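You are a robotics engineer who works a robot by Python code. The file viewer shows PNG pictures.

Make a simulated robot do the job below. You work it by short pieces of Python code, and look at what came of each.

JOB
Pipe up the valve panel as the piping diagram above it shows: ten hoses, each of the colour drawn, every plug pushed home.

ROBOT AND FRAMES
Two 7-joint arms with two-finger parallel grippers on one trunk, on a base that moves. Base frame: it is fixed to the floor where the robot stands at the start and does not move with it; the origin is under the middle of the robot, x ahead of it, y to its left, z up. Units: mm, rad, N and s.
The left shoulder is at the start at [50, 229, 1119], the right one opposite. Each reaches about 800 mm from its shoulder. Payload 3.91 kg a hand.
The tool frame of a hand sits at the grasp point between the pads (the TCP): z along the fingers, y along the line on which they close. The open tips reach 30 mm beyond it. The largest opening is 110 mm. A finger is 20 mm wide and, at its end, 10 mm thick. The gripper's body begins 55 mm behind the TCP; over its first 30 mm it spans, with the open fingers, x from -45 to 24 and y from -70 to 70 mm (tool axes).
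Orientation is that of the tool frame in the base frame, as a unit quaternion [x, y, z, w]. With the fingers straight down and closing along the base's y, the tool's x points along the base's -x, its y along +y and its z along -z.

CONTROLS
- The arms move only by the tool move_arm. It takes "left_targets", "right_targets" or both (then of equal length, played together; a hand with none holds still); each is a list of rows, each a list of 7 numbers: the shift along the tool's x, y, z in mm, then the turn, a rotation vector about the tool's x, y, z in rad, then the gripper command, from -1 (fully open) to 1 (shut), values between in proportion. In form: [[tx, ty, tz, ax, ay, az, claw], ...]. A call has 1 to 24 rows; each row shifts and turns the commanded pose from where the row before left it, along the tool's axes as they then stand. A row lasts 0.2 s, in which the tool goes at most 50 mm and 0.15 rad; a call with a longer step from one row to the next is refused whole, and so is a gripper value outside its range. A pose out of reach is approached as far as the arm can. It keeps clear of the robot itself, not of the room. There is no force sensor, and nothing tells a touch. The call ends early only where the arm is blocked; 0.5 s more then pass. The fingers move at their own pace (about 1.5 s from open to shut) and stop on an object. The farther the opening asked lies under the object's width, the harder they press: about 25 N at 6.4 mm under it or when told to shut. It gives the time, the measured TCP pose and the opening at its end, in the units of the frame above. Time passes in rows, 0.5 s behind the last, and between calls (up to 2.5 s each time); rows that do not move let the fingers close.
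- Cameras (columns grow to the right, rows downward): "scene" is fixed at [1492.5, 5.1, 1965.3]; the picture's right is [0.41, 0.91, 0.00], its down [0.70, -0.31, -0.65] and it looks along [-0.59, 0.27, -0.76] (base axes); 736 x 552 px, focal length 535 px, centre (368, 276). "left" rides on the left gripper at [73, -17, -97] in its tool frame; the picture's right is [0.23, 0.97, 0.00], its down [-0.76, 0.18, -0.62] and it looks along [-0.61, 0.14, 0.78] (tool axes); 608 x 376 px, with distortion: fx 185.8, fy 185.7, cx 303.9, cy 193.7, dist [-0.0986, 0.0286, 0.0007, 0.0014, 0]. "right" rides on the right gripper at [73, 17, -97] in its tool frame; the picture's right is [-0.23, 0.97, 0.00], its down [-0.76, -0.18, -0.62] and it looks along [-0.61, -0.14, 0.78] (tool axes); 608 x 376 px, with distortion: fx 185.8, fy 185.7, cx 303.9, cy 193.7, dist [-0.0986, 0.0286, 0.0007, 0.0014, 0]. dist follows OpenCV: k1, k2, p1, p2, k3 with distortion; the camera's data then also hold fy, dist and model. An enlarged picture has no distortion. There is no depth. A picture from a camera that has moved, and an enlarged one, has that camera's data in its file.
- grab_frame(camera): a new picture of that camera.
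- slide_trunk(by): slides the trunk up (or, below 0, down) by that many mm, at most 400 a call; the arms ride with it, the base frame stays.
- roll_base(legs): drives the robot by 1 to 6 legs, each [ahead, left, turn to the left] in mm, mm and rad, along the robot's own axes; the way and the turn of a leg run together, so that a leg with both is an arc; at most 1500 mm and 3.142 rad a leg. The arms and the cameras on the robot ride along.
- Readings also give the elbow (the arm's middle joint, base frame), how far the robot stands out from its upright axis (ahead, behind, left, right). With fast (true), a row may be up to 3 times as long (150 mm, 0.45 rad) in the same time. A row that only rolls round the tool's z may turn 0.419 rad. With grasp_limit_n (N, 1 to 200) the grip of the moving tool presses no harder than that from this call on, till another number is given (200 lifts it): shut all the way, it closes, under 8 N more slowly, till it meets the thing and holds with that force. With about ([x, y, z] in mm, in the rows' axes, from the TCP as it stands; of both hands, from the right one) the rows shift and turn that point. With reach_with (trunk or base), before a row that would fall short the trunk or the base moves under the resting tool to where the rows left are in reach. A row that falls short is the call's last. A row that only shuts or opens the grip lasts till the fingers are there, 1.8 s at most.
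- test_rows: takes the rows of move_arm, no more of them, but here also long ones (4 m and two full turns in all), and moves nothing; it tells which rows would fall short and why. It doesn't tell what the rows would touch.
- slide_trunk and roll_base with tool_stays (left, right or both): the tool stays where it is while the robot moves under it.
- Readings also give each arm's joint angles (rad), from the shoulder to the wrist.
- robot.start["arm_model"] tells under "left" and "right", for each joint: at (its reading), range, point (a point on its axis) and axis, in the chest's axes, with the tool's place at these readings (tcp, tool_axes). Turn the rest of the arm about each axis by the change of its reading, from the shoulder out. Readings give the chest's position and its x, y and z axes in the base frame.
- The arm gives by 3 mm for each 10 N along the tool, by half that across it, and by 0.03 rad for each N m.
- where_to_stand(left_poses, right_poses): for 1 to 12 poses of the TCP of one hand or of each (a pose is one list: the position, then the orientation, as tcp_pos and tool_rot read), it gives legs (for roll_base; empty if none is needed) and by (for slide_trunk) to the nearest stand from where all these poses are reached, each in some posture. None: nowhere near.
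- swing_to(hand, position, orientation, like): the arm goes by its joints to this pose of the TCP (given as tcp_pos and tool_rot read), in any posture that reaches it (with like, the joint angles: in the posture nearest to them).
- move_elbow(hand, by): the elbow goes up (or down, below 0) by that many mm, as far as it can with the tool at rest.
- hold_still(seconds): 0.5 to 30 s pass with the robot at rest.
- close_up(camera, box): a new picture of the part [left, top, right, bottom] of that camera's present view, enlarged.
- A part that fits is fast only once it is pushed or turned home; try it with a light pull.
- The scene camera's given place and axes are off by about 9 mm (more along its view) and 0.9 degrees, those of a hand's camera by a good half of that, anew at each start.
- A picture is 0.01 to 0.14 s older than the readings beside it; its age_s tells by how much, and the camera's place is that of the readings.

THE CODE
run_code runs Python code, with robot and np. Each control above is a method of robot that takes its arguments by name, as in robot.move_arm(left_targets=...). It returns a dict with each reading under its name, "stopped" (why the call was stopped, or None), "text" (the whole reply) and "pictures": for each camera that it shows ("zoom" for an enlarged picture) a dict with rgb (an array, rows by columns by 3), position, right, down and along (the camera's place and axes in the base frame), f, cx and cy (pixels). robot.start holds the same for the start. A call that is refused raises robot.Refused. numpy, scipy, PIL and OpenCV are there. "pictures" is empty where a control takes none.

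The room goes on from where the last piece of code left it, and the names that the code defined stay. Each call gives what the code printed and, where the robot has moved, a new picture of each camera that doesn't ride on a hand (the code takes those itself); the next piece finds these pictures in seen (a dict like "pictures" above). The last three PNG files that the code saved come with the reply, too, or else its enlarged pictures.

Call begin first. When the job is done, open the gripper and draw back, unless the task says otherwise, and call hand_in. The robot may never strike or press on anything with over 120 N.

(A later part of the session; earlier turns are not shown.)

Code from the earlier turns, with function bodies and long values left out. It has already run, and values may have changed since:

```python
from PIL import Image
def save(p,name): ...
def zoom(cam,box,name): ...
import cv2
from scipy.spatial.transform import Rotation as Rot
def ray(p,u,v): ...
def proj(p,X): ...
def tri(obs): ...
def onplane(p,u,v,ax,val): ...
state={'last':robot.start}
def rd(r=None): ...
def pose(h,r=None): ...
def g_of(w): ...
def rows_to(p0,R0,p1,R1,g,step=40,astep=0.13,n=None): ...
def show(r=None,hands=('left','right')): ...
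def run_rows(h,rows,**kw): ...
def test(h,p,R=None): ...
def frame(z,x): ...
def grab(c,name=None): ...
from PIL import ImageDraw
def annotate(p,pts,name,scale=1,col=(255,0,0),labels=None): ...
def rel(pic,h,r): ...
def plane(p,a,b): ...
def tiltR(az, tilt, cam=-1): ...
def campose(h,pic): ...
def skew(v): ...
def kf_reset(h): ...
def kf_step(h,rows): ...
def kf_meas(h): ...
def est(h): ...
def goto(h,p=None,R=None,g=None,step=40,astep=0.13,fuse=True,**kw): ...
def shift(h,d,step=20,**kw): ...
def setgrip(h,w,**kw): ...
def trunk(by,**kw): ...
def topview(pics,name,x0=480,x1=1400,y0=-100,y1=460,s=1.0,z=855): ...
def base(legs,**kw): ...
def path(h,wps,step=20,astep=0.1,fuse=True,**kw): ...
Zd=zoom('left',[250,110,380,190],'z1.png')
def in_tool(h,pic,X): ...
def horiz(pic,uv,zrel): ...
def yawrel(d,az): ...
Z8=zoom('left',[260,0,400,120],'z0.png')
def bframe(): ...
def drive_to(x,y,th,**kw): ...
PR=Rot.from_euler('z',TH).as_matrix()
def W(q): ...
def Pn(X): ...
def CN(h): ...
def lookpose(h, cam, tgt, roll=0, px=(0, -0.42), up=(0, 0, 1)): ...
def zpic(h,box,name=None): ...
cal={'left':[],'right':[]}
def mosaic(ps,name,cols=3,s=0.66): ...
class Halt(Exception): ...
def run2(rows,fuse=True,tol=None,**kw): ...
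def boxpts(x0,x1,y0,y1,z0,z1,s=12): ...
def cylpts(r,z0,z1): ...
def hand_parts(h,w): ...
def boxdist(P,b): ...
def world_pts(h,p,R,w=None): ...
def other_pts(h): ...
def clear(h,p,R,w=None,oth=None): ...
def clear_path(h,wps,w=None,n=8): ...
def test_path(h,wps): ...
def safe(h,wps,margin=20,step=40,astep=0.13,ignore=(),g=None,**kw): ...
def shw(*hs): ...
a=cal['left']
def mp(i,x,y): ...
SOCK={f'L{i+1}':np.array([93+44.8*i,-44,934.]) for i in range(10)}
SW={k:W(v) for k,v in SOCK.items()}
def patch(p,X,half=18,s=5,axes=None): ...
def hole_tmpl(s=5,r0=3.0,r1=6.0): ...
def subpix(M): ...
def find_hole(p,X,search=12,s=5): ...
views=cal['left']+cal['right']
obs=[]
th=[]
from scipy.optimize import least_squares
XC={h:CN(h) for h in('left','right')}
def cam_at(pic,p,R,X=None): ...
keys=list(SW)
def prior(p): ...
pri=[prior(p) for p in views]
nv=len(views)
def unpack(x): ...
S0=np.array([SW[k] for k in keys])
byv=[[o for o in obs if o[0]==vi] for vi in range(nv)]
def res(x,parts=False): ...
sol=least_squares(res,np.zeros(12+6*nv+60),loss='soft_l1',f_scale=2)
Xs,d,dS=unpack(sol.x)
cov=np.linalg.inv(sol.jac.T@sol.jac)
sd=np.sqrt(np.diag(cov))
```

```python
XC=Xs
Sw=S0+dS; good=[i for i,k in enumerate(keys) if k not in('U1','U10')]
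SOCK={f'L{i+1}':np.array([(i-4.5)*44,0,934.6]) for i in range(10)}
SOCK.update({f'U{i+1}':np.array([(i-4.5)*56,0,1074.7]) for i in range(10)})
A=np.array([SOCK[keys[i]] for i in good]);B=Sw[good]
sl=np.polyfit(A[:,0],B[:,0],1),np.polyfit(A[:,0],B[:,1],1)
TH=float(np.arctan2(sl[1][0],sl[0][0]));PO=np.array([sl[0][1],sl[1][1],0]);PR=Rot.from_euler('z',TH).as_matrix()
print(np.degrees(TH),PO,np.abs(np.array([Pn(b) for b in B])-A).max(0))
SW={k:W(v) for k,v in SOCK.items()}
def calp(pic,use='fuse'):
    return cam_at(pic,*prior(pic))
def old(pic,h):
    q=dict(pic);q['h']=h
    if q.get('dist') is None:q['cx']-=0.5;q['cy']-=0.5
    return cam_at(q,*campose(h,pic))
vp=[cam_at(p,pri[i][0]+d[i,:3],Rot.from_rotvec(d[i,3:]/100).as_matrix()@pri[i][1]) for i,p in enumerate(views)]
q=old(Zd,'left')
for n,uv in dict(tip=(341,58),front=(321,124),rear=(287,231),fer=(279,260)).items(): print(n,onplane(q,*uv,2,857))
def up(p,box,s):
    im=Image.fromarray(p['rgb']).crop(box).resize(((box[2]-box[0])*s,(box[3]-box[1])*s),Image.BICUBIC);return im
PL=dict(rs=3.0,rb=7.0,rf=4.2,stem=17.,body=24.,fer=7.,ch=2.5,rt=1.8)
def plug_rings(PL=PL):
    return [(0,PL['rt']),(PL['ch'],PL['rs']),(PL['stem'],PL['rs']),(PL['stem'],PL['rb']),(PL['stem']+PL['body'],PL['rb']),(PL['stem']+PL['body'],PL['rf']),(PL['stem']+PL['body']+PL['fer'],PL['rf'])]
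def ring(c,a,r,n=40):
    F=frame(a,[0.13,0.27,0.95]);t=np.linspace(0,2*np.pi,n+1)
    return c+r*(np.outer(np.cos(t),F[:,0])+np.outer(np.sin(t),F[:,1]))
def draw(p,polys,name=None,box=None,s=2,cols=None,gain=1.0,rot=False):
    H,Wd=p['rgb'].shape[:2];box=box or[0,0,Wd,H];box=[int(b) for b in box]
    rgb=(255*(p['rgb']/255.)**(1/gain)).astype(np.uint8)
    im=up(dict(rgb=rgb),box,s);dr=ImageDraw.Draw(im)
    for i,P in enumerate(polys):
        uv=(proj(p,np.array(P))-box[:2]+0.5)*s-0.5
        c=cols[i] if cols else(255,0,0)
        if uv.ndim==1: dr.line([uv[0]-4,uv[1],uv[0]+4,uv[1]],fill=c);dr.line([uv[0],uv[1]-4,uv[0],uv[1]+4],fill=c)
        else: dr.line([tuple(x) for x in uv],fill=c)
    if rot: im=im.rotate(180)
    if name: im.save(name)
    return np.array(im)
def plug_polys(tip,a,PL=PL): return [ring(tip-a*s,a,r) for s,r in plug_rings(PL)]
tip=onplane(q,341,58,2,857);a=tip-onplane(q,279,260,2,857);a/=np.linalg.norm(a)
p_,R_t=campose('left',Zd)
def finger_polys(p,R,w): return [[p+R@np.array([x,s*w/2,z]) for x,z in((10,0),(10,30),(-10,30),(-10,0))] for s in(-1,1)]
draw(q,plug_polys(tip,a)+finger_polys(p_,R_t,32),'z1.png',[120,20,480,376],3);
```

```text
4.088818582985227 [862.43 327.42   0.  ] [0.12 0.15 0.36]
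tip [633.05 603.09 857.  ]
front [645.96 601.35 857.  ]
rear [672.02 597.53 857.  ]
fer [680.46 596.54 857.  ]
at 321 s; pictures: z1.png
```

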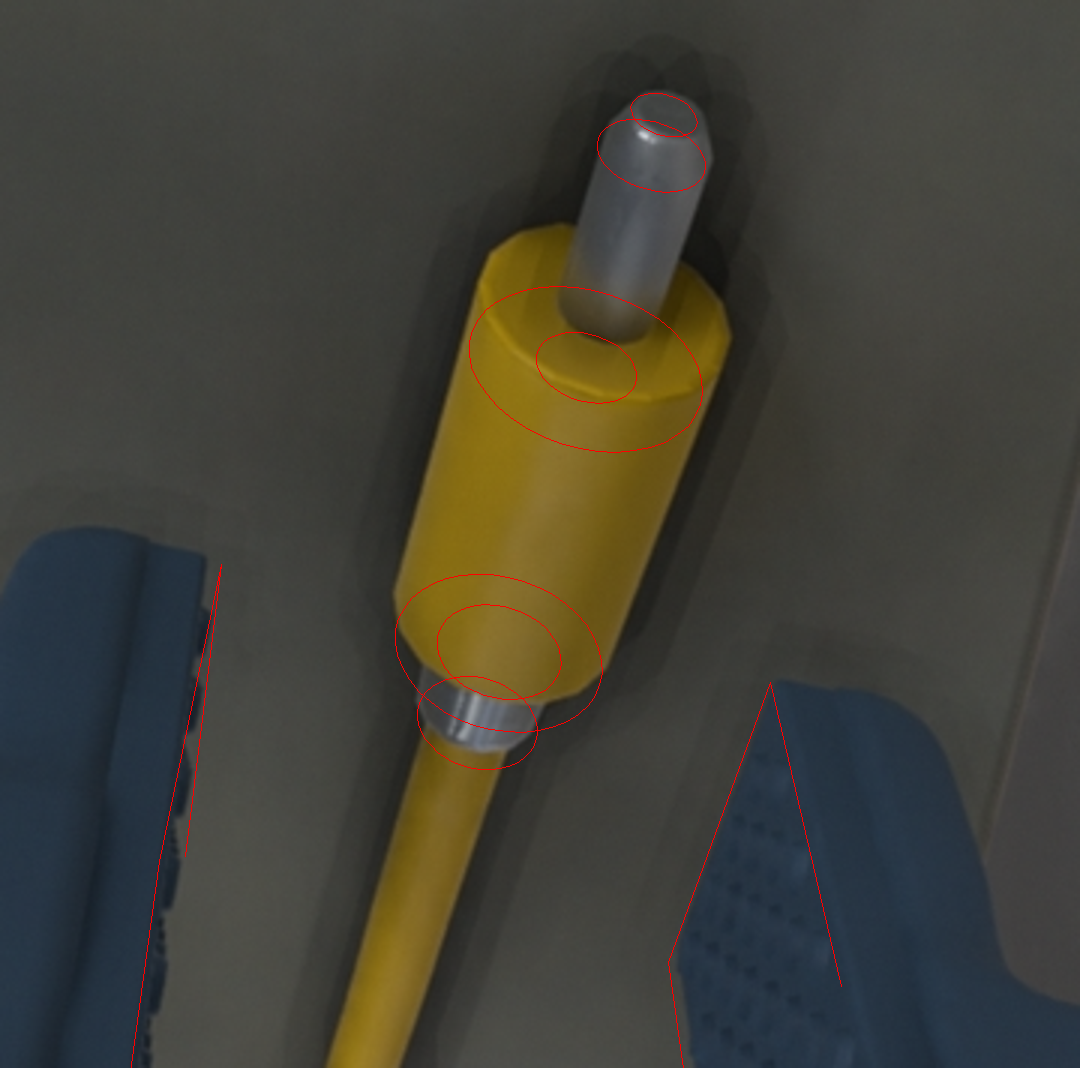

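```python
np.set_printoptions(precision=1)
OBS=dict(table=(-310,1700,-380,320,810,850),panel=(-302,295,48,220,850,1480),manif=(-228,228,0,50,912,990),upper=(-282,282,0,50,1052,1130),disc=(370,800,-320,60,850,1030),sign=(330,1000,50,320,850,1250))
safe('right',[(W([150,-180,1220]),PR@tiltR(100,45)),(W([330,-180,1220]),PR@tiltR(100,45))])
shw(); print(Pn(state['last']['chest position']))
for q in([-258,-322,882],[-220,-270,882],[-265,-190,882],[-110,-110,882]):
    print(q,test_path('left',[(W([-280,-280,1000]),PR@tiltR(140,20)),(W(np.array(q)+[0,0,60]),PR@tiltR(180,25)),(W(q),PR@tiltR(180,25))]))
```

```text
left P [-357.3 -181.  1150.5] z [-0.05, 0.64, -0.77] x [0.07, -0.76, -0.64] w 110.0 elb [-412.  -585.5 1217.5] q [1.37, 1.52, -1.09, 1.82, 1.37, -1.19, 0.39]
right P [ 330.6 -180.8 1220. ] z [-0.12, 0.7, -0.71] x [0.12, -0.7, -0.71] w 110.0 elb [ 603.  -434.8 1245.8] q [1.71, 1.0, -1.23, 2.12, -1.9, 1.46, -2.21]
[ 127.5 -667.7 1215.6]
[-258, -322, 882] every row is in reach
[-220, -270, 882] every row is in reach
[-265, -190, 882] every row is in reach
[-110, -110, 882] every row is in reach
at 323 s; pictures: scene
```

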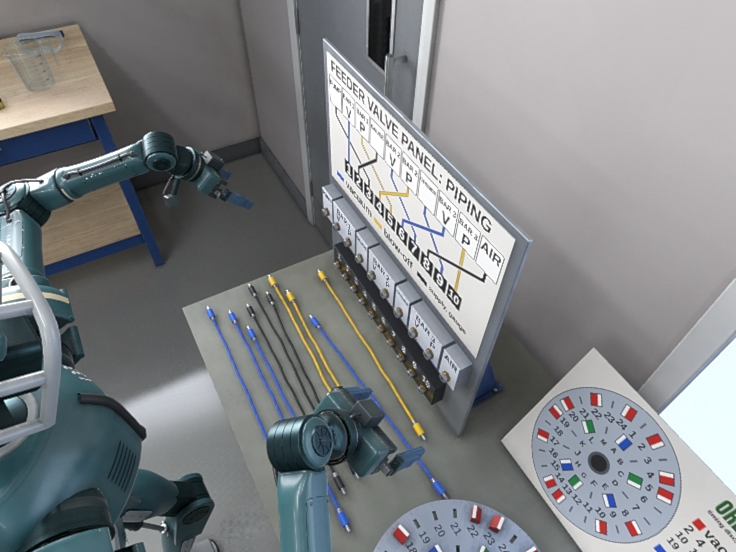

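```python
safe('left',[(W([-280,-280,1030]),PR@tiltR(140,20)),(W([-250,-270,980]),PR@tiltR(180,25))],g=g_of(30))
shw('left')
V=zpic('left',[170,20,450,190],'z0.png'); V=calp(V)
def ortho(p,name,u0,u1,v0,v1,z=857,s=3,grid=20):
    us=np.arange(u0,u1,1/s);vs=np.arange(v1,v0,-1/s);U,Vv=np.meshgrid(us,vs)
    P=PO+np.stack([U,Vv,np.full_like(U,z)],-1).reshape(-1,3)@PR.T
    uv=proj(p,P).reshape(*U.shape,2).astype(np.float32)
    im=Image.fromarray(cv2.remap(p['rgb'],uv[...,0],uv[...,1],cv2.INTER_CUBIC));d=ImageDraw.Draw(im)
    for x in range(int(np.ceil(u0/grid)*grid),int(u1),grid):
        d.text(((x-u0)*s-10,2),str(x),fill=(255,0,0))
        for y in range(int(np.ceil(v0/grid)*grid),int(v1),grid):
            a,b=(x-u0)*s,(v1-y)*s;d.line([a-2,b,a+2,b],fill=(255,0,0));d.line([a,b-2,a,b+2],fill=(255,0,0))
    for y in range(int(np.ceil(v0/grid)*grid),int(v1),grid): d.text((2,(v1-y)*s-5),str(y),fill=(255,0,0))
    if name: im.save(name)
    return np.array(im)
ortho(V,'z1.png',-330,-80,-390,-90);
```

```text
left P [-249.1 -270.5  979.5] z [-0.42, -0.0, -0.91] x [0.91, 0.0, -0.42] w 30.5 elb [-377.5 -487.2 1164.6] q [1.12, 1.15, -1.27, 2.01, 1.06, -1.86, 2.37]
at 326 s; pictures: scene, z0.png, z1.png
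```

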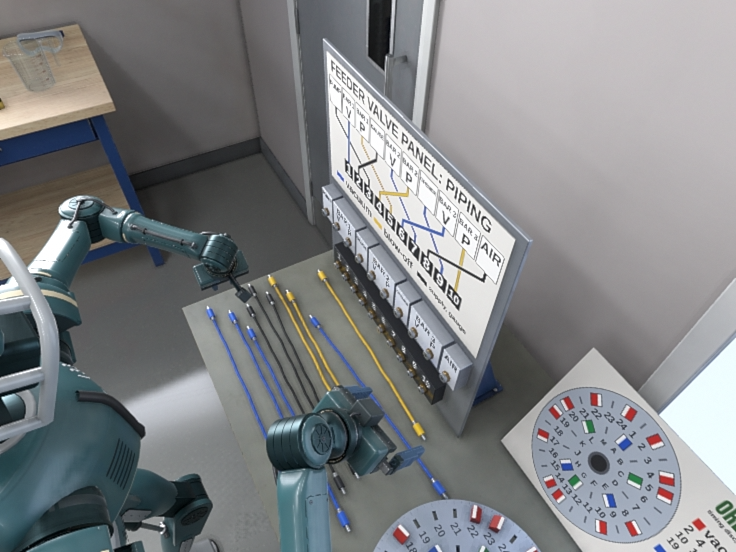

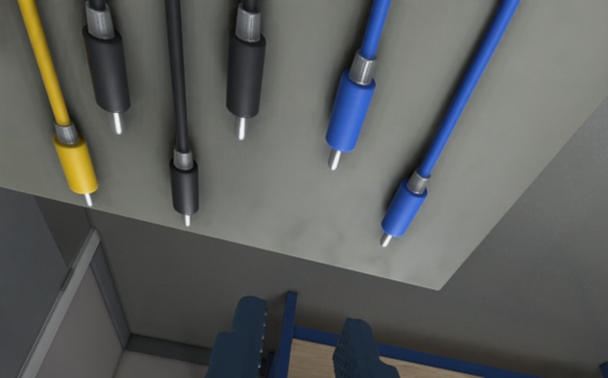

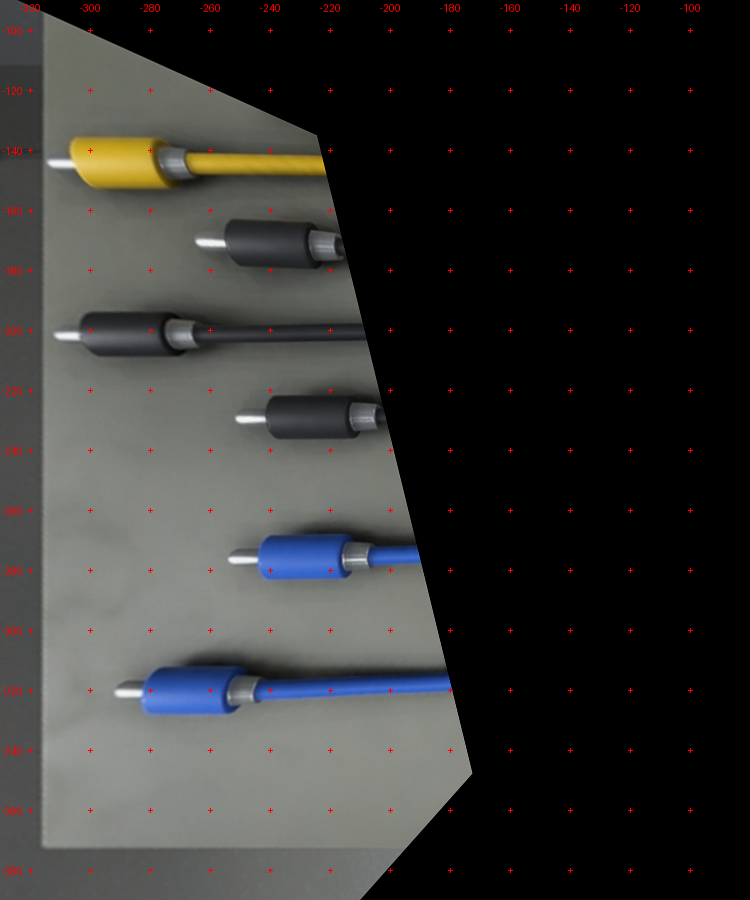

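```python
from scipy.ndimage import map_coordinates,gaussian_filter
PL=dict(rs=3.0,rb=7.1,rf=4.4,stem=13.,body=26.,fer=8.,ch=2.0,rt=1.9)
def seg_hits_cyl(P,C,tip,a,s0,s1,r):
    # does the open segment P->C pass through the cylinder (s measured back from the tip)?
    D=C-P;L=np.linalg.norm(D,axis=1,keepdims=True);D=D/L
    t=np.linspace(0.5,45,90)[None,:,None];Q=P[:,None]+D[:,None]*t-tip
    s=-(Q@a);rad=np.linalg.norm(Q+s[...,None]*a,axis=2)
    return ((s>s0)&(s<s1)&(rad<r)).any(1)
def seg_hits_fingers(P,C,p,R,w,m=0.9):
    D=C-P;D=D/np.linalg.norm(D,axis=1,keepdims=True)
    t=np.linspace(0,110,150)[None,:,None];Q=(P[:,None]+D[:,None]*t-p)@R
    x,y,z=Q[...,0],np.abs(Q[...,1]),Q[...,2]
    f=(np.abs(x)<10+m)&(y>w/2-m-0.5)&(y<w/2+np.where(z<5,16,10)+m)&(z<30+m)&(z>-52)
    b=(np.abs(x)<26)&(y<60)&(z<-45)&(z>-120)
    return (f|b).any(1)
def plug_edges(tip,a,C,PL):
    st,bo,fe=PL['stem'],PL['stem']+PL['body'],PL['stem']+PL['body']+PL['fer']
    d=C-tip;dp=d-a*(d@a);dist=np.linalg.norm(dp);e1=dp/dist;e2=np.cross(a,e1)
    P=[];T=[];tag=[]
    for n,s0,s1,r,k in(('stem',PL['ch']+0.5,st-0.5,PL['rs'],8),('body',st+1,bo-1,PL['rb'],14),('fer',bo+1,fe-0.7,PL['rf'],4)):
        c=r/dist
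        for sg in(-1,1):
            for s in np.linspace(s0,s1,k): P.append(tip-a*s+r*(c*e1+sg*np.sqrt(1-c*c)*e2));T.append(a);tag.append(n)
    for n,s,r,k in(('tip',0,PL['rt'],14),('front',st,PL['rb'],30),('rear',bo,PL['rb'],30),('ferb',bo,PL['rf'],18),('fere',fe,PL['rf'],14),('stemb',st,PL['rs'],12)):
        for t in (np.arange(k)+0.5)*2*np.pi/k:
            P.append(tip-a*s+r*(np.cos(t)*e1+np.sin(t)*e2));T.append(-np.sin(t)*e1+np.cos(t)*e2);tag.append(n)
    return np.array(P),np.array(T),np.array(tag)
def plug_vis(P,tag,tip,a,C,PL,fing=()):
    st,bo,fe=PL['stem'],PL['stem']+PL['body'],PL['stem']+PL['body']+PL['fer'];e=0.12
    hid=seg_hits_cyl(P,C,tip,a,PL['ch'],st,PL['rs']-e)|seg_hits_cyl(P,C,tip,a,0.1,PL['ch'],PL['rt']+0.1)|seg_hits_cyl(P,C,tip,a,st+e,bo-e,PL['rb']-e)|seg_hits_cyl(P,C,tip,a,bo,fe-e,PL['rf']-e)|seg_hits_cyl(P,C,tip,a,fe,fe+25,3.2)
    hid|=np.isin(tag,['stem','tip'])&seg_hits_cyl(P,C,tip,a,st-0.6,bo,PL['rb']+0.5)
    for f in fing: hid|=seg_hits_fingers(P,C,*f)
    return ~hid
def feat(p):
    if 'F' not in p or p['F'].shape[:2]!=p['rgb'].shape[:2]:
        p['F']=gaussian_filter(np.log(p['rgb'].astype(np.float32)+25),(0.8,0.8,0))
    return p['F']
def fit_plug(pics,tip,a,fing=(),PL=PL,free=(),zfix=None,extra=None,ranges=(2.5,1.5,1.0,0.6,0.5),sp=4.,sa=0.15,verbose=False):
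    tip0=np.array(tip,float);a0=np.array(a,float)/np.linalg.norm(a);F0=frame(a0,[0.01,0.02,1]) if abs(a0[2])<0.9 else frame(a0,[1,0,0])
    mid0=tip0-a0*25
    def un(x):
        aa=a0+F0[:,0]*x[3]/25+F0[:,1]*x[4]/25;aa/=np.linalg.norm(aa)
        pl=dict(PL);pl.update({k:PL[k]+x[5+i] for i,k in enumerate(free)})
        return mid0+x[:3]+aa*25,aa,pl
    x=np.zeros(5+len(free))
    for rg in ranges:
        t,aa,pl=un(x);M=[]
        for p in pics:
            P,T,tag=plug_edges(t,aa,p['position'],pl);v=plug_vis(P,tag,t,aa,p['position'],pl,fing)
            uv=proj(p,P);tn=proj(p,P+0.1*T)-uv;ln=np.linalg.norm(tn,axis=1,keepdims=True);tn/=ln;n=np.c_[-tn[:,1],tn[:,0]]
            sc=p['f']/((t-p['position'])@p['along']);rp=max(rg*sc,2.0);o=np.arange(-rp-1,rp+1.01,0.25)
            H,Wd=p['rgb'].shape[:2];v&=(uv[:,0]>3)&(uv[:,0]<Wd-4)&(uv[:,1]>3)&(uv[:,1]<H-4)
            Q=uv[:,None]+n[:,None]*o[None,:,None];prof=0
            F=feat(p);pr=np.stack([np.mean([map_coordinates(F[...,c],[Q[...,1]+k*tn[:,1:2],Q[...,0]+k*tn[:,0:1]],order=1,mode='nearest') for k in(-1.5,0,1.5)],0) for c in range(3)],-1)
            g=np.linalg.norm(pr[:,8:]-pr[:,:-8],axis=2);oo=o[4:-4]
            gw=g*np.exp(-0.5*(oo/(rp*0.9))**2);j=gw.argmax(1);gm=g[np.arange(len(j)),j]
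            off=np.array([(lambda w,s:(w*oo[s]).sum()/max(w.sum(),1e-9))(np.maximum(g[i,s]-0.6*gm[i],0),s) for i in range(len(j)) for s in[slice(max(0,j[i]-5),j[i]+6)]])
            v&=(gm>0.07)&(j>0)&(j<len(oo)-1)
            M.append((v,uv+n*off[:,None],n,np.minimum(gm/0.25,1),sc,tag))
        def rs(x,parts=False):
            t,aa,pl=un(x);r=[]
            for p,(v,m,n,w,sc,tag) in zip(pics,M):
                P,_,_=plug_edges(t,aa,p['position'],pl);e=((proj(p,P)-m)*n).sum(1)/sc
                r.append((e if parts else e*w/max(0.15,rg/5))[v])
            if parts:return r
            r+=[x[:3]/sp,x[3:5]/25/sa,x[5:]/3]
            if zfix is not None: r.append([((t-aa*25)[2]-zfix)/0.03,aa[2]/0.003])
            if extra: r.append(extra(t,aa))
            return np.concatenate(r)
        s=least_squares(rs,x,loss='cauchy' if rg<1.2 else 'soft_l1',f_scale=1.5,max_nfev=25);x=s.x
    t,aa,pl=un(x);e=rs(x,True)
    info=dict(n=[len(k) for k in e],mad=[round(float(np.median(np.abs(k))),2) if len(k) else None for k in e],pl=pl,M=M)
    return t,aa,info
def view_fit(p,tip,a,name=None,PL=PL,r=32,extra=(),fing=(),size=700,gain=1.3,rot=False):
    c=proj(p,tip-a*18);sc=p['f']/((tip-p['position'])@p['along']);h=int(r*sc);s=max(1,int(round(size/(2*h))))
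    P,T,tag=plug_edges(tip,a,p['position'],PL);v=plug_vis(P,tag,tip,a,p['position'],PL,fing)
    polys=[[x-0.25*t,x+0.25*t] for x,t in zip(P[v],T[v])]
    im=draw(p,polys+list(extra),None,[c[0]-h,c[1]-h,c[0]+h,c[1]+h],s,cols=[(255,0,0)]*len(polys)+[(0,255,0)]*len(extra),gain=gain,rot=rot)
    im=cv2.resize(im,(size,size),interpolation=cv2.INTER_AREA)
    if name: Image.fromarray(im).save(name)
    return im
def zat(h,X,wpx=102,name=None):
    # enlarged picture centred on the world point X
    p,R=est(h);raw=dict(h=h,f=185.8,fy=185.7,cx=303.9,cy=193.7,dist=np.array([-0.0986,0.0286,0.0007,0.0014,0.]))
    u,v=proj(cam_at(raw,p,R),X);hp=wpx*376/608
    u=np.clip(u,wpx/2,608-wpx/2);v=np.clip(v,hp/2,376-hp/2)
    z=zpic(h,[round(u-wpx/2),round(v-hp/2),round(u+wpx/2),round(v+hp/2)],name)
    return cam_at(z,*est(h))
Rp=PR@tiltR(180,25)
safe('left',(W([-258,-320,915]),Rp),margin=15)
tip=W([-292,-320.7,857]);a=PR@np.array([-1,-0.02,0])
V1=zat('left',tip-a*22,110)
t,aa,inf=fit_plug([V1],tip,a,zfix=857,free=('stem','body','fer','rb','rs','rf'))
print(Pn(t),np.round(PR.T@aa,3).tolist(),inf['n'],inf['mad'],inf['pl'])
view_fit(V1,t,aa,'z1.png',PL=inf['pl'],size=900);
```

```text
[-289.6 -319.4  857. ] [-1.0, -0.001, -0.0] [95] [0.06] {'rs': np.float64(2.040686670392322), 'rb': np.float64(7.321403015293499), 'rf': np.float64(4.0437382251805465), 'stem': np.float64(13.173727757606539), 'body': np.float64(24.73545103871229), 'fer': np.float64(8.898253511455284), 'ch': 2.0, 'rt': 1.9}
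at 327 s; pictures: scene, z1.png
```

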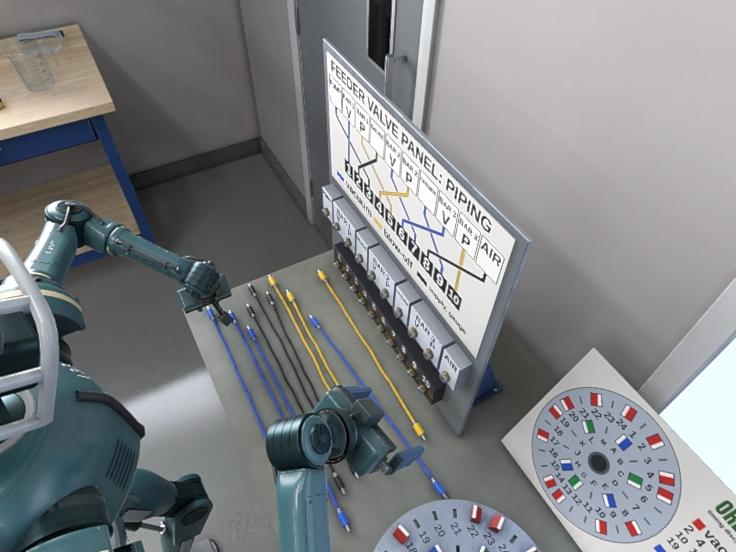

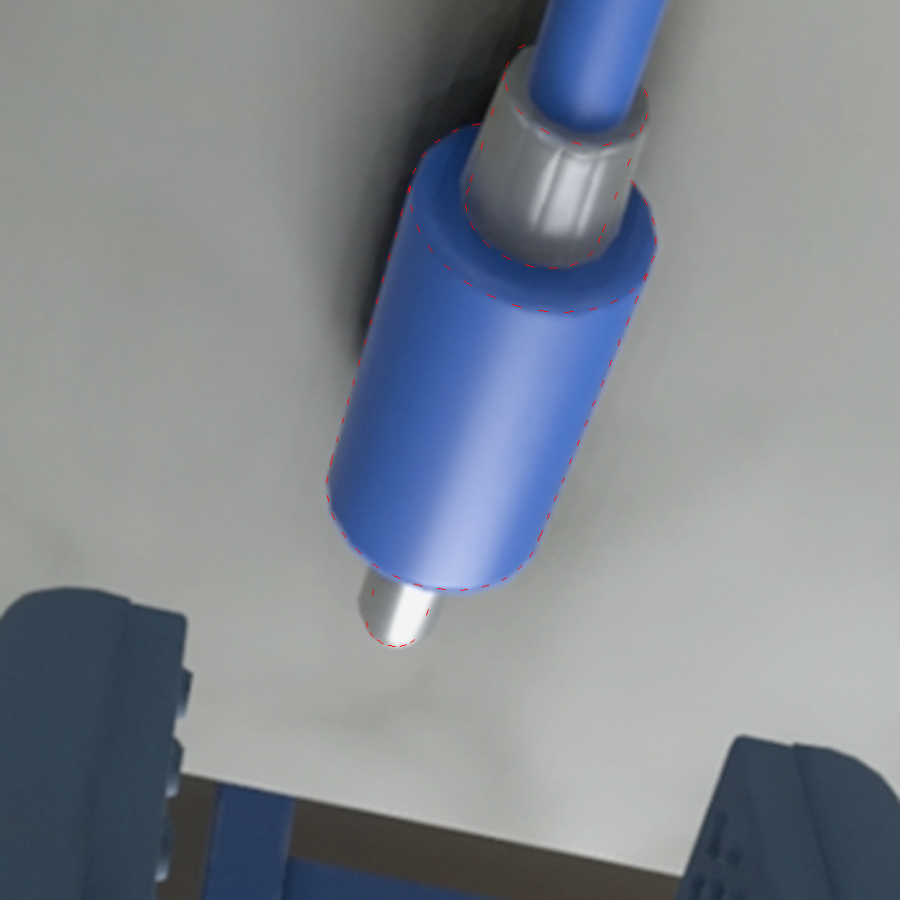

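```python
PL=dict(rs=3.0,rb=7.35,rf=4.2,stem=13.,body=25.,fer=9.,ch=2.0,rt=1.9)
ZT=857.4;TILT=25;SG=37.0;ZG=882.3
G={}
def az_of(a): b=PR.T@a; return np.degrees(np.arctan2(b[1],b[0]))
def grasp_table(h,tip,a,w=28):
    R=PR@tiltR(az_of(a),TILT);ah=np.array([a[0],a[1],0]);ah/=np.linalg.norm(ah)
    p=tip-ah*SG;p[2]=ZG
    c=[x for x in clear_path(h,[(p+[0,0,20],R),(p,R)],w=w) if x[1]!='fingers-table']
    if c[0][0]<6: raise Halt(str(c[:3]))
    goto(h,p+[0,0,18],R,g=g_of(w),step=12); goto(h,p,R,step=6)
    pg,Rg=est(h); G[h]=dict(tip=Rg.T@(tip-pg),a=Rg.T@a)
    r=setgrip(h,0);print('width',r[h+'_width'],'plug in tool',G[h]['tip'],np.round(G[h]['a'],3).tolist())
def plug_world(h):
    p,R=est(h);return p+R@G[h]['tip'],R@G[h]['a']
def fing(h): return (*est(h),state['last'][h+'_width'])
def refit_hand(h,name=None,pics=None,**kw):
    t,a=plug_world(h);p,R=est(h);V=zat(h,t-a*22,102)
    t0,a0=t.copy(),a.copy()
    def ex(t,a):
        m=R.T@(t-a*27-p);return [m[1]/0.25,(R.T@a)[1]/0.015]
    t,a,inf=fit_plug([V],t,a,fing=[fing(h)],extra=ex,PL=PL,**kw)
    print('in tool',np.round(R.T@(t-p),2).tolist(),np.round(R.T@a,3).tolist(),inf['n'],inf['mad'])
    if name:view_fit(V,t,a,name,PL=PL,fing=[fing(h)])
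    return V,R.T@(t-p),R.T@a
t,aa,inf=fit_plug([V1],t,aa,zfix=ZT,PL=PL);print(Pn(t),az_of(aa))
grasp_table('left',t,aa)
V2,tt,ta=refit_hand('left','z0.png')
shift('left',[0,0,40],step=12)
V3,tt,ta=refit_hand('left','z1.png')
```

```text
[-289.3 -319.4  857.3] -179.81248030424112
width 12.7 plug in tool [-22.7   0.1  38.3] [-0.904, 0.001, 0.427]
in tool [-20.8, -0.04, 39.43] [-0.897, 0.009, 0.442] [54] [0.09]
in tool [-21.52, 0.11, 39.77] [-0.903, 0.009, 0.43] [55] [0.11]
at 331 s; pictures: scene, z0.png, z1.png
```

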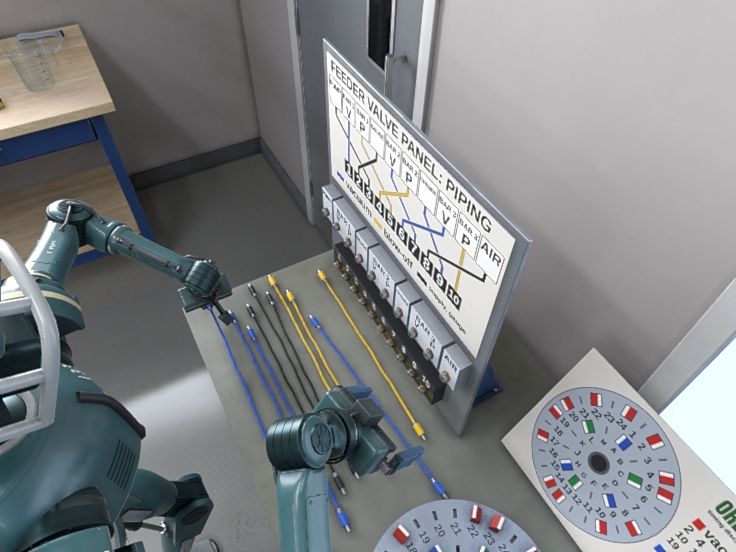

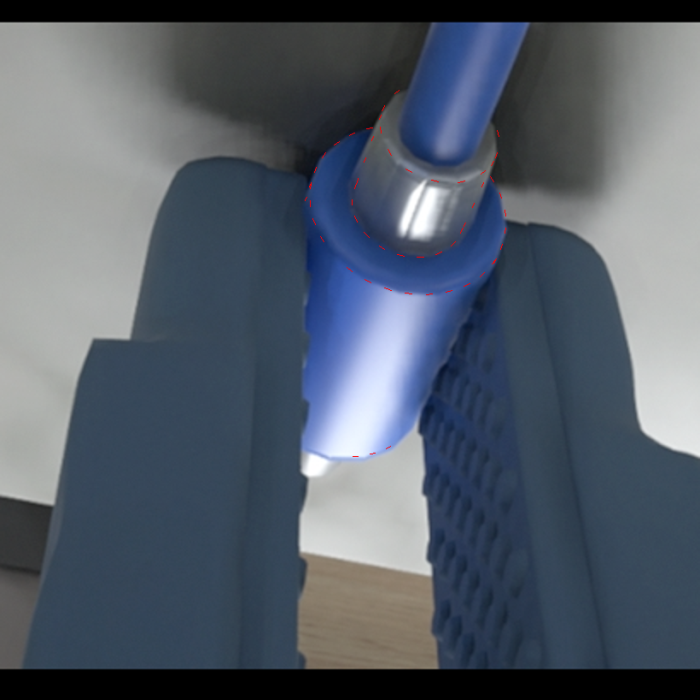

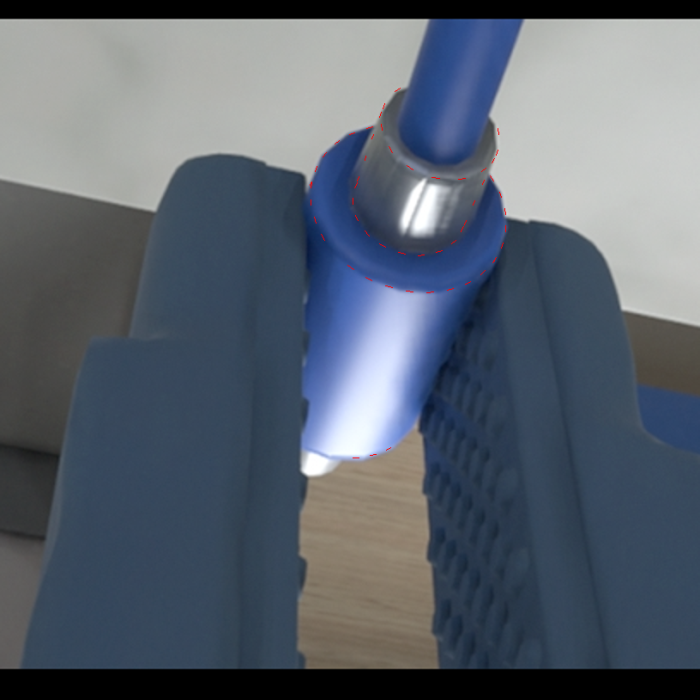

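```python
G['left']=dict(tip=tt,a=ta)
Vr=calp(zpic('right',[20,0,400,235],'z0.png'))
save(Z8,'z1.png')
```

```text
at 331 s; pictures: z0.png, z1.png
```

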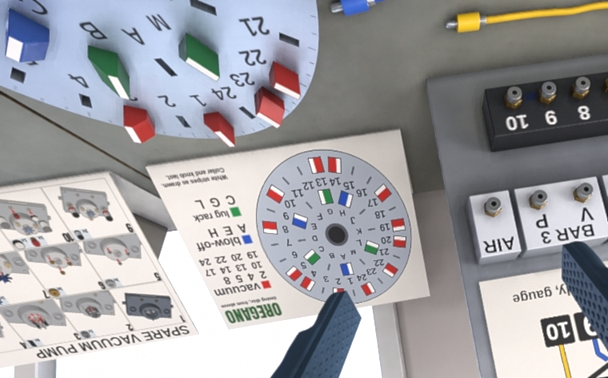

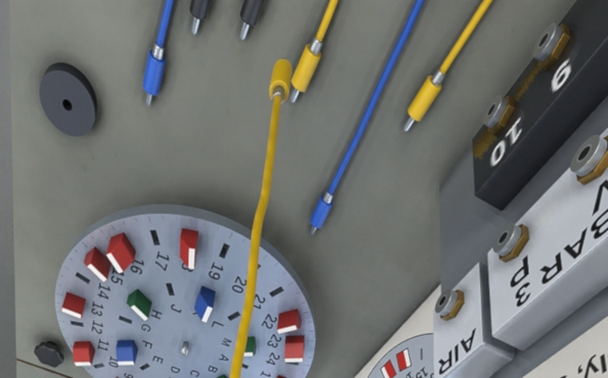

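```python
q=old(Z8,'left')
X,e=tri([(Vr,287,39),(q,275,293)]);print('slot21',Pn(X),e)
Y,e=tri([(Vr,288,82),(q,290,328)]);print('cam22 top',Pn(Y),e)
print('rim',[Pn(onplane(q,*uv,2,X[2])) for uv in[(170,212),(313,345),(55,290)]])
print('collar',Pn(onplane(q,68,103,2,860)))
print('sign corners',[Pn(onplane(Vr,*uv,2,850)) for uv in[(401,130),(147,167)]])
```

```text
slot21 [435.6 -71.7 915.3] [0.0, 0.0]
cam22 top [453.4 -42.1 931.8] [3.6, 3.6]
rim [array([ 399.3, -208. ,  915.3]), array([482.3,   5.5, 915.3]), array([ 554.2, -313.3,  915.3])]
collar [ 383.5 -322.9  860. ]
sign corners [array([347.8, 127.5, 850. ]), array([774.7, 129.2, 850. ])]
at 331 s; pictures: none, as the robot has not moved
```

```python
OBS.update(table=(-314,1700,-376,320,810,850),disc=(390,730,-320,15,850,955),sign=(345,1250,120,320,850,1250),collar=(355,412,-352,-295,850,875))
wp=[(W([-250,-320,1020]),PR@tiltR(170,22)),(W([-230,-300,1200]),PR@tiltR(130,40)),(W([-230,-300,1420]),PR@tiltR(100,68))]
print(clear_path('left',wp)[:3],test_path('left',wp))
safe('left',wp,step=22)
shw()
```

```text
[(53.1, 'fingers-table'), (121.4, 'body-table'), (123.6, 'cam-table')] every row is in reach
left P [-230.1 -299.2 1419.8] z [-0.16, 0.91, -0.37] x [0.06, -0.37, -0.93] w 12.7 elb [-395.2 -524.  1268.1] q [1.95, 1.28, -0.78, 2.15, 1.28, -1.8, 0.82]
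right P [ 330.6 -180.8 1220. ] z [-0.12, 0.7, -0.71] x [0.12, -0.7, -0.71] w 110.0 elb [ 607.8 -435.8 1247.3] q [1.7, 1.0, -1.23, 2.12, -1.91, 1.45, -2.2]
at 337 s; pictures: scene
```

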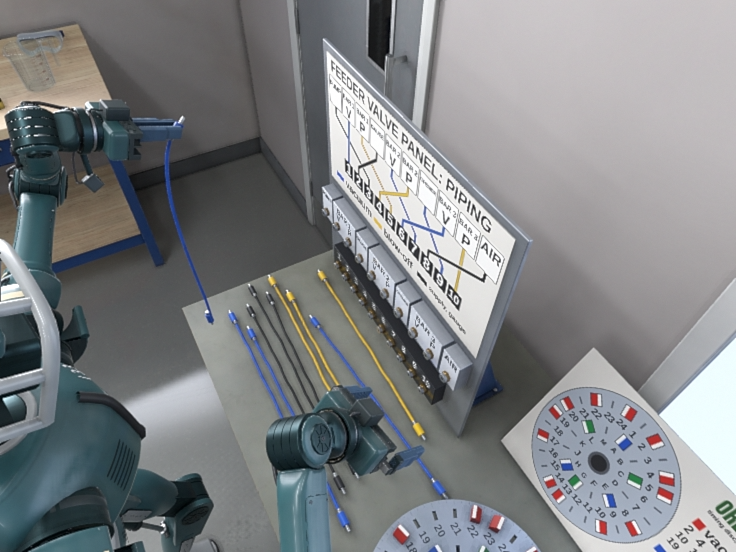

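```python
base([[0,-60,0]])
safe('left',(W([-220,-345,1420]),PR@tiltR(90,52)),step=12,astep=0.05)
rd(robot.hold_still(seconds=3))
zoom('scene',[100,200,400,425],'z0.png')
safe('left',[(W([-220,-340,1280]),PR@tiltR(90,45)),(W([-200,-300,1080]),PR@tiltR(90,25))],step=20)
shw()
```

```text
base [1099.2, -322.7, 1.641] None [524.0, 295.0, 591.0, 547.0]
left P [-199.8 -299.7 1080.1] z [0.0, 0.42, -0.91] x [0.0, -0.91, -0.42] w 12.7 elb [-349.7 -638.1 1227.2] q [1.34, 1.7, -1.21, 2.29, 1.43, -1.29, 0.62]
right P [ 392.3 -181.4 1220.4] z [-0.12, 0.7, -0.71] x [0.12, -0.7, -0.71] w 110.0 elb [ 670.5 -437.7 1249.6] q [1.71, 1.0, -1.23, 2.12, -1.9, 1.46, -2.2]
at 350 s; pictures: scene, z0.png
```

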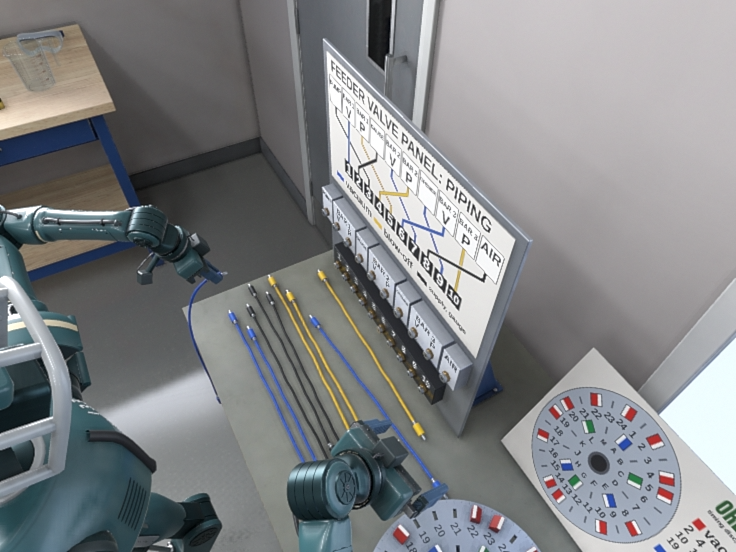

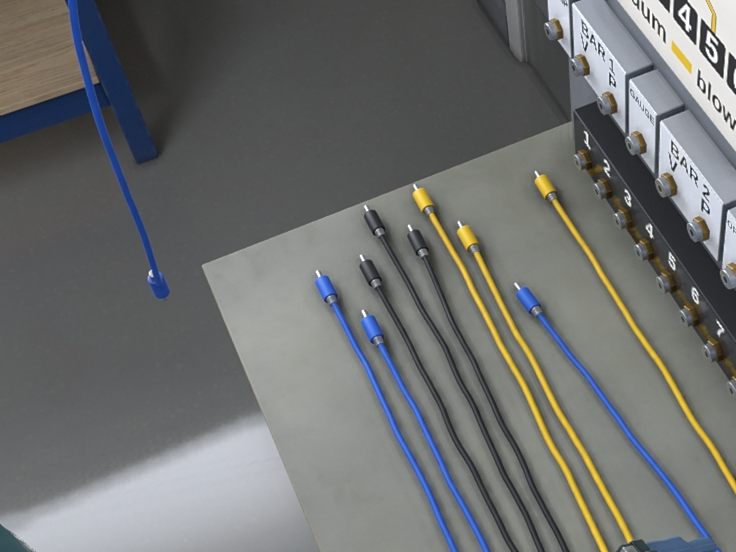

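```python
def pose_for(h,tipP,roll=0):
    a=G[h]['a'];Ft=frame(a,[0,1,0]);R0=PR@tiltR(90,TILT)
    Fw=frame(PR[:,1],R0[:,1])@Rot.from_euler('z',roll,degrees=True).as_matrix();R=Fw@Ft.T
    return W(tipP)-R@G[h]['tip'],R
s=SOCK['L9']
wp=[(W([s[0],-290,1030]),PR@tiltR(90,25)),pose_for('left',s+[0,-150,30]),pose_for('left',s+[0,-25,0])]
print(clear_path('left',wp)[:3],test_path('left',wp))
safe('left',wp,step=18)
shw('left')
V=zat('left',W(s+[0,-20,0]),150,'z0.png')
```

```text
[(39.5, 'fingers-manif'), (48.4, 'body-upper'), (59.5, 'body-manif')] every row is in reach
left P [153.5 -59.6 960.8] z [0.0, 0.43, -0.9] x [-0.0, -0.9, -0.43] w 12.7 elb [ -87.7 -316.5 1149.1] q [1.35, 0.22, -1.49, 1.23, 0.96, -1.3, 1.06]
at 361 s; pictures: scene, z0.png
```

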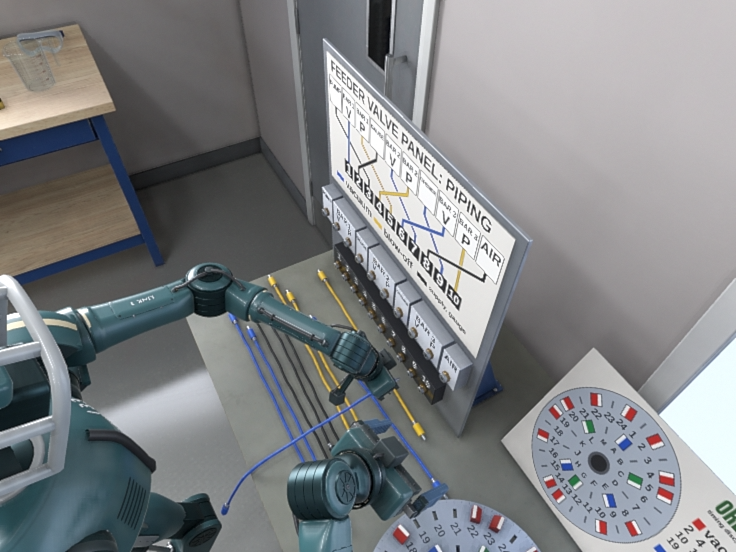

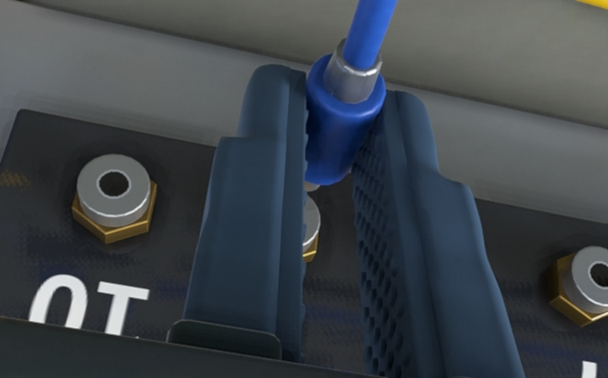

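```python
setgrip('right',4)
def observer(h,s,side=1,dists=(250,290),show=False):
    out=[];oth=other_pts(h)
    for du in dists:
        for dv in(-100,-140):
            for dz in(40,70,100):
                for roll in(0,25,-25):
                    p,R=lookpose(h,s+[side*du,dv,dz],s+[0,-10,0],roll,px=(0,-0.62))
                    c=min(clear(h,p,R,4,oth).values())
                    out.append((min(c,40)-0.03*du-0.08*dz+0.03*dv-0.05*abs(roll),c,(du,dv,dz,roll),p,R))
    out.sort(key=lambda x:-x[0])
    if show:
        for o in out[:5]: print(round(o[1],1),o[2],Pn(o[3]),np.round(PR.T@o[4][:,2],2).tolist())
    return out
o=observer('right',s,show=True)
print(clear_path('right',[o[0][3:]])[:3],test_path('right',[o[0][3:]]))
```

```text
39.2 (250, -100, 100, 0) [ 290.4  -59.2 1056.7] [-0.84, 0.3, -0.46]
50.1 (250, -140, 100, 0) [ 297.2  -84.6 1059. ] [-0.8, 0.41, -0.44]
50.0 (290, -100, 100, 0) [ 329.7  -64.6 1061.7] [-0.87, 0.27, -0.42]
53.7 (290, -140, 100, 0) [ 335.1  -91.3 1063.3] [-0.83, 0.37, -0.41]
41.6 (250, -140, 100, -25) [ 286.7 -109.2 1053.3] [-0.78, 0.46, -0.43]
[(39.6, 'fingers-upper'), (44.8, 'fingers-hand'), (55.4, 'cam-disc')] right hand would fall short: row 5, 6, 7, 8 (row 5: joint 7 at its end (1 is at the shoulder); short by 18.0 mm and 0.087 rad; another posture of the arm reaches the last pose; with reach_with the robot looks for a place from which the rows are in reach)
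at 364 s; pictures: scene
```

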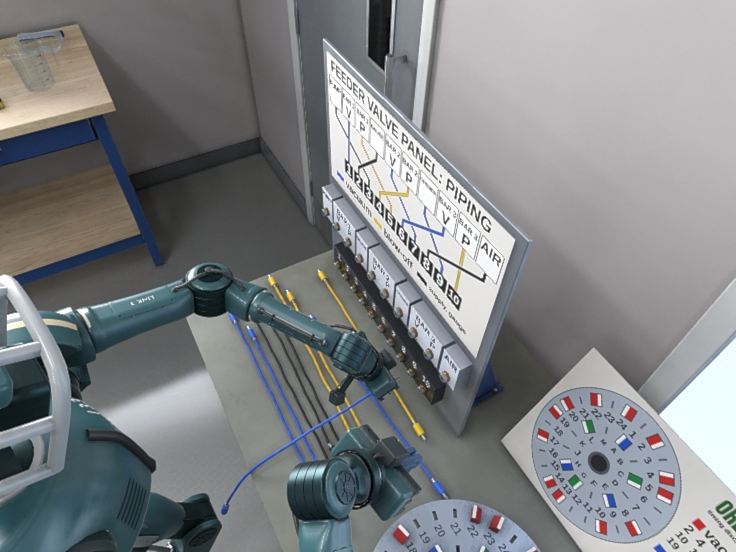

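```python
AM=robot.start['arm_model']
def chest(): r=state['last'];return np.array(r['chest position'],float),np.array(r['chest axes'],float).T
def fk(h,q,ch=None,pts=False):
    m=AM[h];R=np.eye(3);t=np.zeros(3);P=[]
    for a,pt,q0,qi in zip(m['axis'],m['point'],m['at'],q):
        pt=np.array(pt);P.append(R@pt+t)
        Ri=Rot.from_rotvec(np.array(a)/np.linalg.norm(a)*(qi-q0)).as_matrix();t=t+R@(pt-Ri@pt);R=R@Ri
    c,C=ch or chest();p=c+C@(R@np.array(m['tcp'])+t);Rt=C@R@np.array(m['tool_axes']).T
    return (p,Rt,[c+C@x for x in P]) if pts else (p,Rt)
for h in('left','right'):
    p,R,P=fk(h,state['last'][h+'_joint angles'],pts=True);print(p-pose(h)[0],np.round(Rot.from_matrix(R@pose(h)[1].T).as_rotvec(),3).tolist(),P[3]-state['last'][h+'_elbow'])
def ik(h,p,R,q0,ch=None,wq=0.3):
    lo,hi=np.array(AM[h]['range']).T;q0=np.clip(q0,lo+1e-3,hi-1e-3)
    def r(q):
        a,A=fk(h,q,ch);return np.r_[a-p,200*Rot.from_matrix(A@R.T).as_rotvec(),wq*(q-q0)]
    s=least_squares(r,q0,bounds=(lo,hi));return s.x,float(np.linalg.norm(s.fun[:6]))
def swing(h,p,R,like):
    r=rd(robot.swing_to(hand=h,position=[float(x) for x in p],orientation=[float(x) for x in Rot.from_matrix(R).as_quat()],like=[float(x) for x in like]))
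    kf_reset(h);print(r['stopped'],pose(h)[0]-p);return r
q0=np.array(state['last']['right_joint angles']);q1=q0+[0,0,0,0,np.pi,-2*q0[5],np.pi]
for s_ in np.linspace(0,1,7):
    p,R=fk('right',q0+s_*(q1-q0));print(Pn(p),round(min(clear('right',p,R).values())))
try: swing('right',*est('right'),q1)
except robot.Refused as e: print(e)
shw()
```

```text
[-0.2  0.6  0.1] [0.001, 0.001, -0.0] [-1.3 -1.3 -0.4]
[ 0.3  0.5 -1. ] [0.0, 0.0, 0.0] [ 3.9 -1.8 -1.4]
[ 392.6 -181.1 1219.6] 171
[ 280.7 -237.8 1243.6] 92
[ 230.5 -275.6 1333.7] 171
[ 249.8 -246.3 1418.1] 211
[ 305.5 -173.8 1421.1] 190
[ 357.3 -133.8 1332.8] 161
[ 392.5 -181.1 1219.7] 170
None [ 0.3 -0.8  1.1]
left P [153.5 -59.6 960.8] z [0.0, 0.43, -0.9] x [-0.0, -0.9, -0.43] w 12.7 elb [ -89.9 -319.8 1159.5] q [1.35, 0.22, -1.51, 1.23, 0.97, -1.28, 1.08]
right P [ 392.6 -182.2 1221.5] z [-0.12, 0.7, -0.71] x [0.12, -0.7, -0.71] w 3.1 elb [ 665.  -432.8 1239.6] q [1.61, 0.99, -1.13, 2.13, 1.2, -1.5, 0.93]
at 369 s; pictures: scene
```

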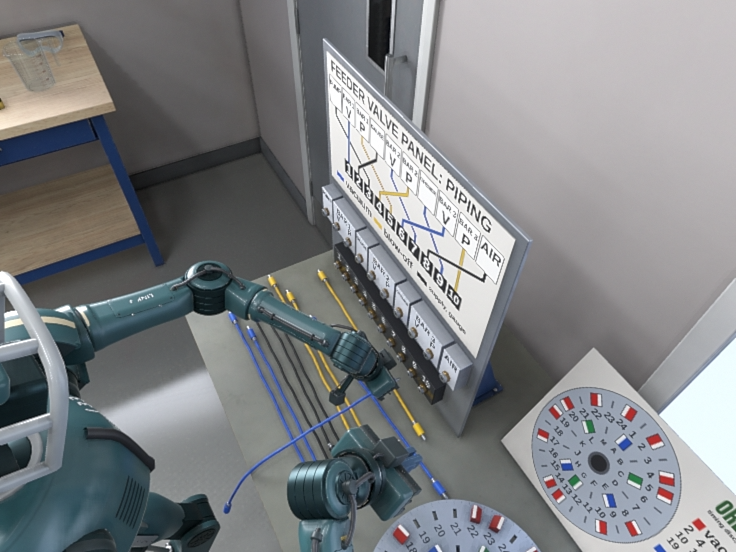

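```python
safe('right',o[1][3:],margin=25)
def localize(h,pics,search=6,verbose=True):
    # refine the tool pose from socket holes seen in pictures taken at rest; returns pictures with corrected poses
    p0,R0=est(h);ob=[];f=[fing(k) for k in('left','right')]
    for i,p in enumerate(pics):
        for k,X in SW.items():
            if k in DONE: continue
            rg=ring(X,PR[:,1],5.0,8)
            if (X-p['position'])@p['along']<30 or np.linalg.norm(X-p['position'])>520: continue
            if any(seg_hits_fingers(rg,p['position'],*g).any() for g in f): continue
            r=find_hole(p,X,search)
            if r and r[1]>0.86: ob.append((i,k,r[0]))
    c=np.mean([SW[o[1]] for o in ob],0) if ob else p0
    def po(x):
        D=Rot.from_rotvec(x[3:]/100).as_matrix();return p0+x[:3],D@R0
    def rs(x):
        p,R=po(x);return np.r_[np.concatenate([(proj(cam_at(pics[i],p,R),SW[k])-uv)/0.3 for i,k,uv in ob]) if ob else [],x[:3]/2.,x[3:]/0.3]
    s=least_squares(rs,np.zeros(6),loss='cauchy',f_scale=2) if len(ob)<3 else least_squares(rs,least_squares(rs,np.zeros(6),loss='soft_l1').x,loss='cauchy',f_scale=2)
    p,R=po(s.x)
    if verbose: print(h,'loc',[o[1] for o in ob],'dp',np.round(PR.T@s.x[:3],2).tolist(),'da',np.round(s.x[3:]/100,4).tolist(),'res px',np.round(np.abs(s.fun[:-6]).max()*0.3,2) if ob else None)
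    return [cam_at(q,p,R) for q in pics],p,R,len(ob)
DONE=set()
def measure(h,k,second=True,name='z0.png',upd=True):
    o='right' if h=='left' else 'left';s=SOCK[k];t,a=plug_world(h)
    pk=[zat(h,t-a*22,102),zat(h,W(s),250)]
    pk,p,R,n=localize(h,pk);pics=[pk[0]];fg=[(p,R,state['last'][h+'_width'])]
    if second:
        po=[zat(o,t-a*15,102),zat(o,W(s),200)];po,p2,R2,n2=localize(o,po);pics.append(po[0])
    t,a=p+R@G[h]['tip'],R@G[h]['a']
    def ex(t,a): return [(R.T@(t-a*27-p))[1]/0.3,(R.T@a)[1]/0.015]
    t,a,inf=fit_plug(pics,t,a,fing=fg,extra=ex,PL=PL,ranges=(1.5,1.0,0.6,0.5))
    gt,ga=R.T@(t-p),R.T@a
    print('tip-socket',np.round(Pn(t)-s,2).tolist(),'axis',np.round(PR.T@a,3).tolist(),'in tool',np.round(gt,2).tolist(),np.round(ga,3).tolist(),inf['n'],inf['mad'])
    if upd:G[h]=dict(tip=gt,a=ga)
    ex_=[ring(W(s),PR[:,1],3.3),[W(s),W(s+[0,-30,0])]]
    if name: Image.fromarray(np.hstack([view_fit(q,t,a,PL=PL,fing=fg,extra=ex_,r=34,size=600,rot=True) for q in pics])).save(name)
    return Pn(t)-s,PR.T@a,pics,(p,R)
e,ax,pics,pr=measure('left','L9')
```

```text
left loc ['L6', 'L7', 'L10'] dp [-0.63, 1.22, 2.3] da [0.0004, -0.0011, 0.001] res px 0.06
right loc ['L7', 'L8', 'L9', 'L10', 'L7', 'L8', 'L9', 'L10'] dp [1.06, -0.38, -0.49] da [-0.0002, 0.0001, 0.001] res px 0.17
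tip-socket [-0.7, -21.43, 2.01] axis [0.009, 1.0, 0.017] in tool [-21.92, -0.25, 39.8] [-0.91, -0.005, 0.415] [52, 70] [0.13, 0.12]
at 371 s; pictures: scene, z0.png
```

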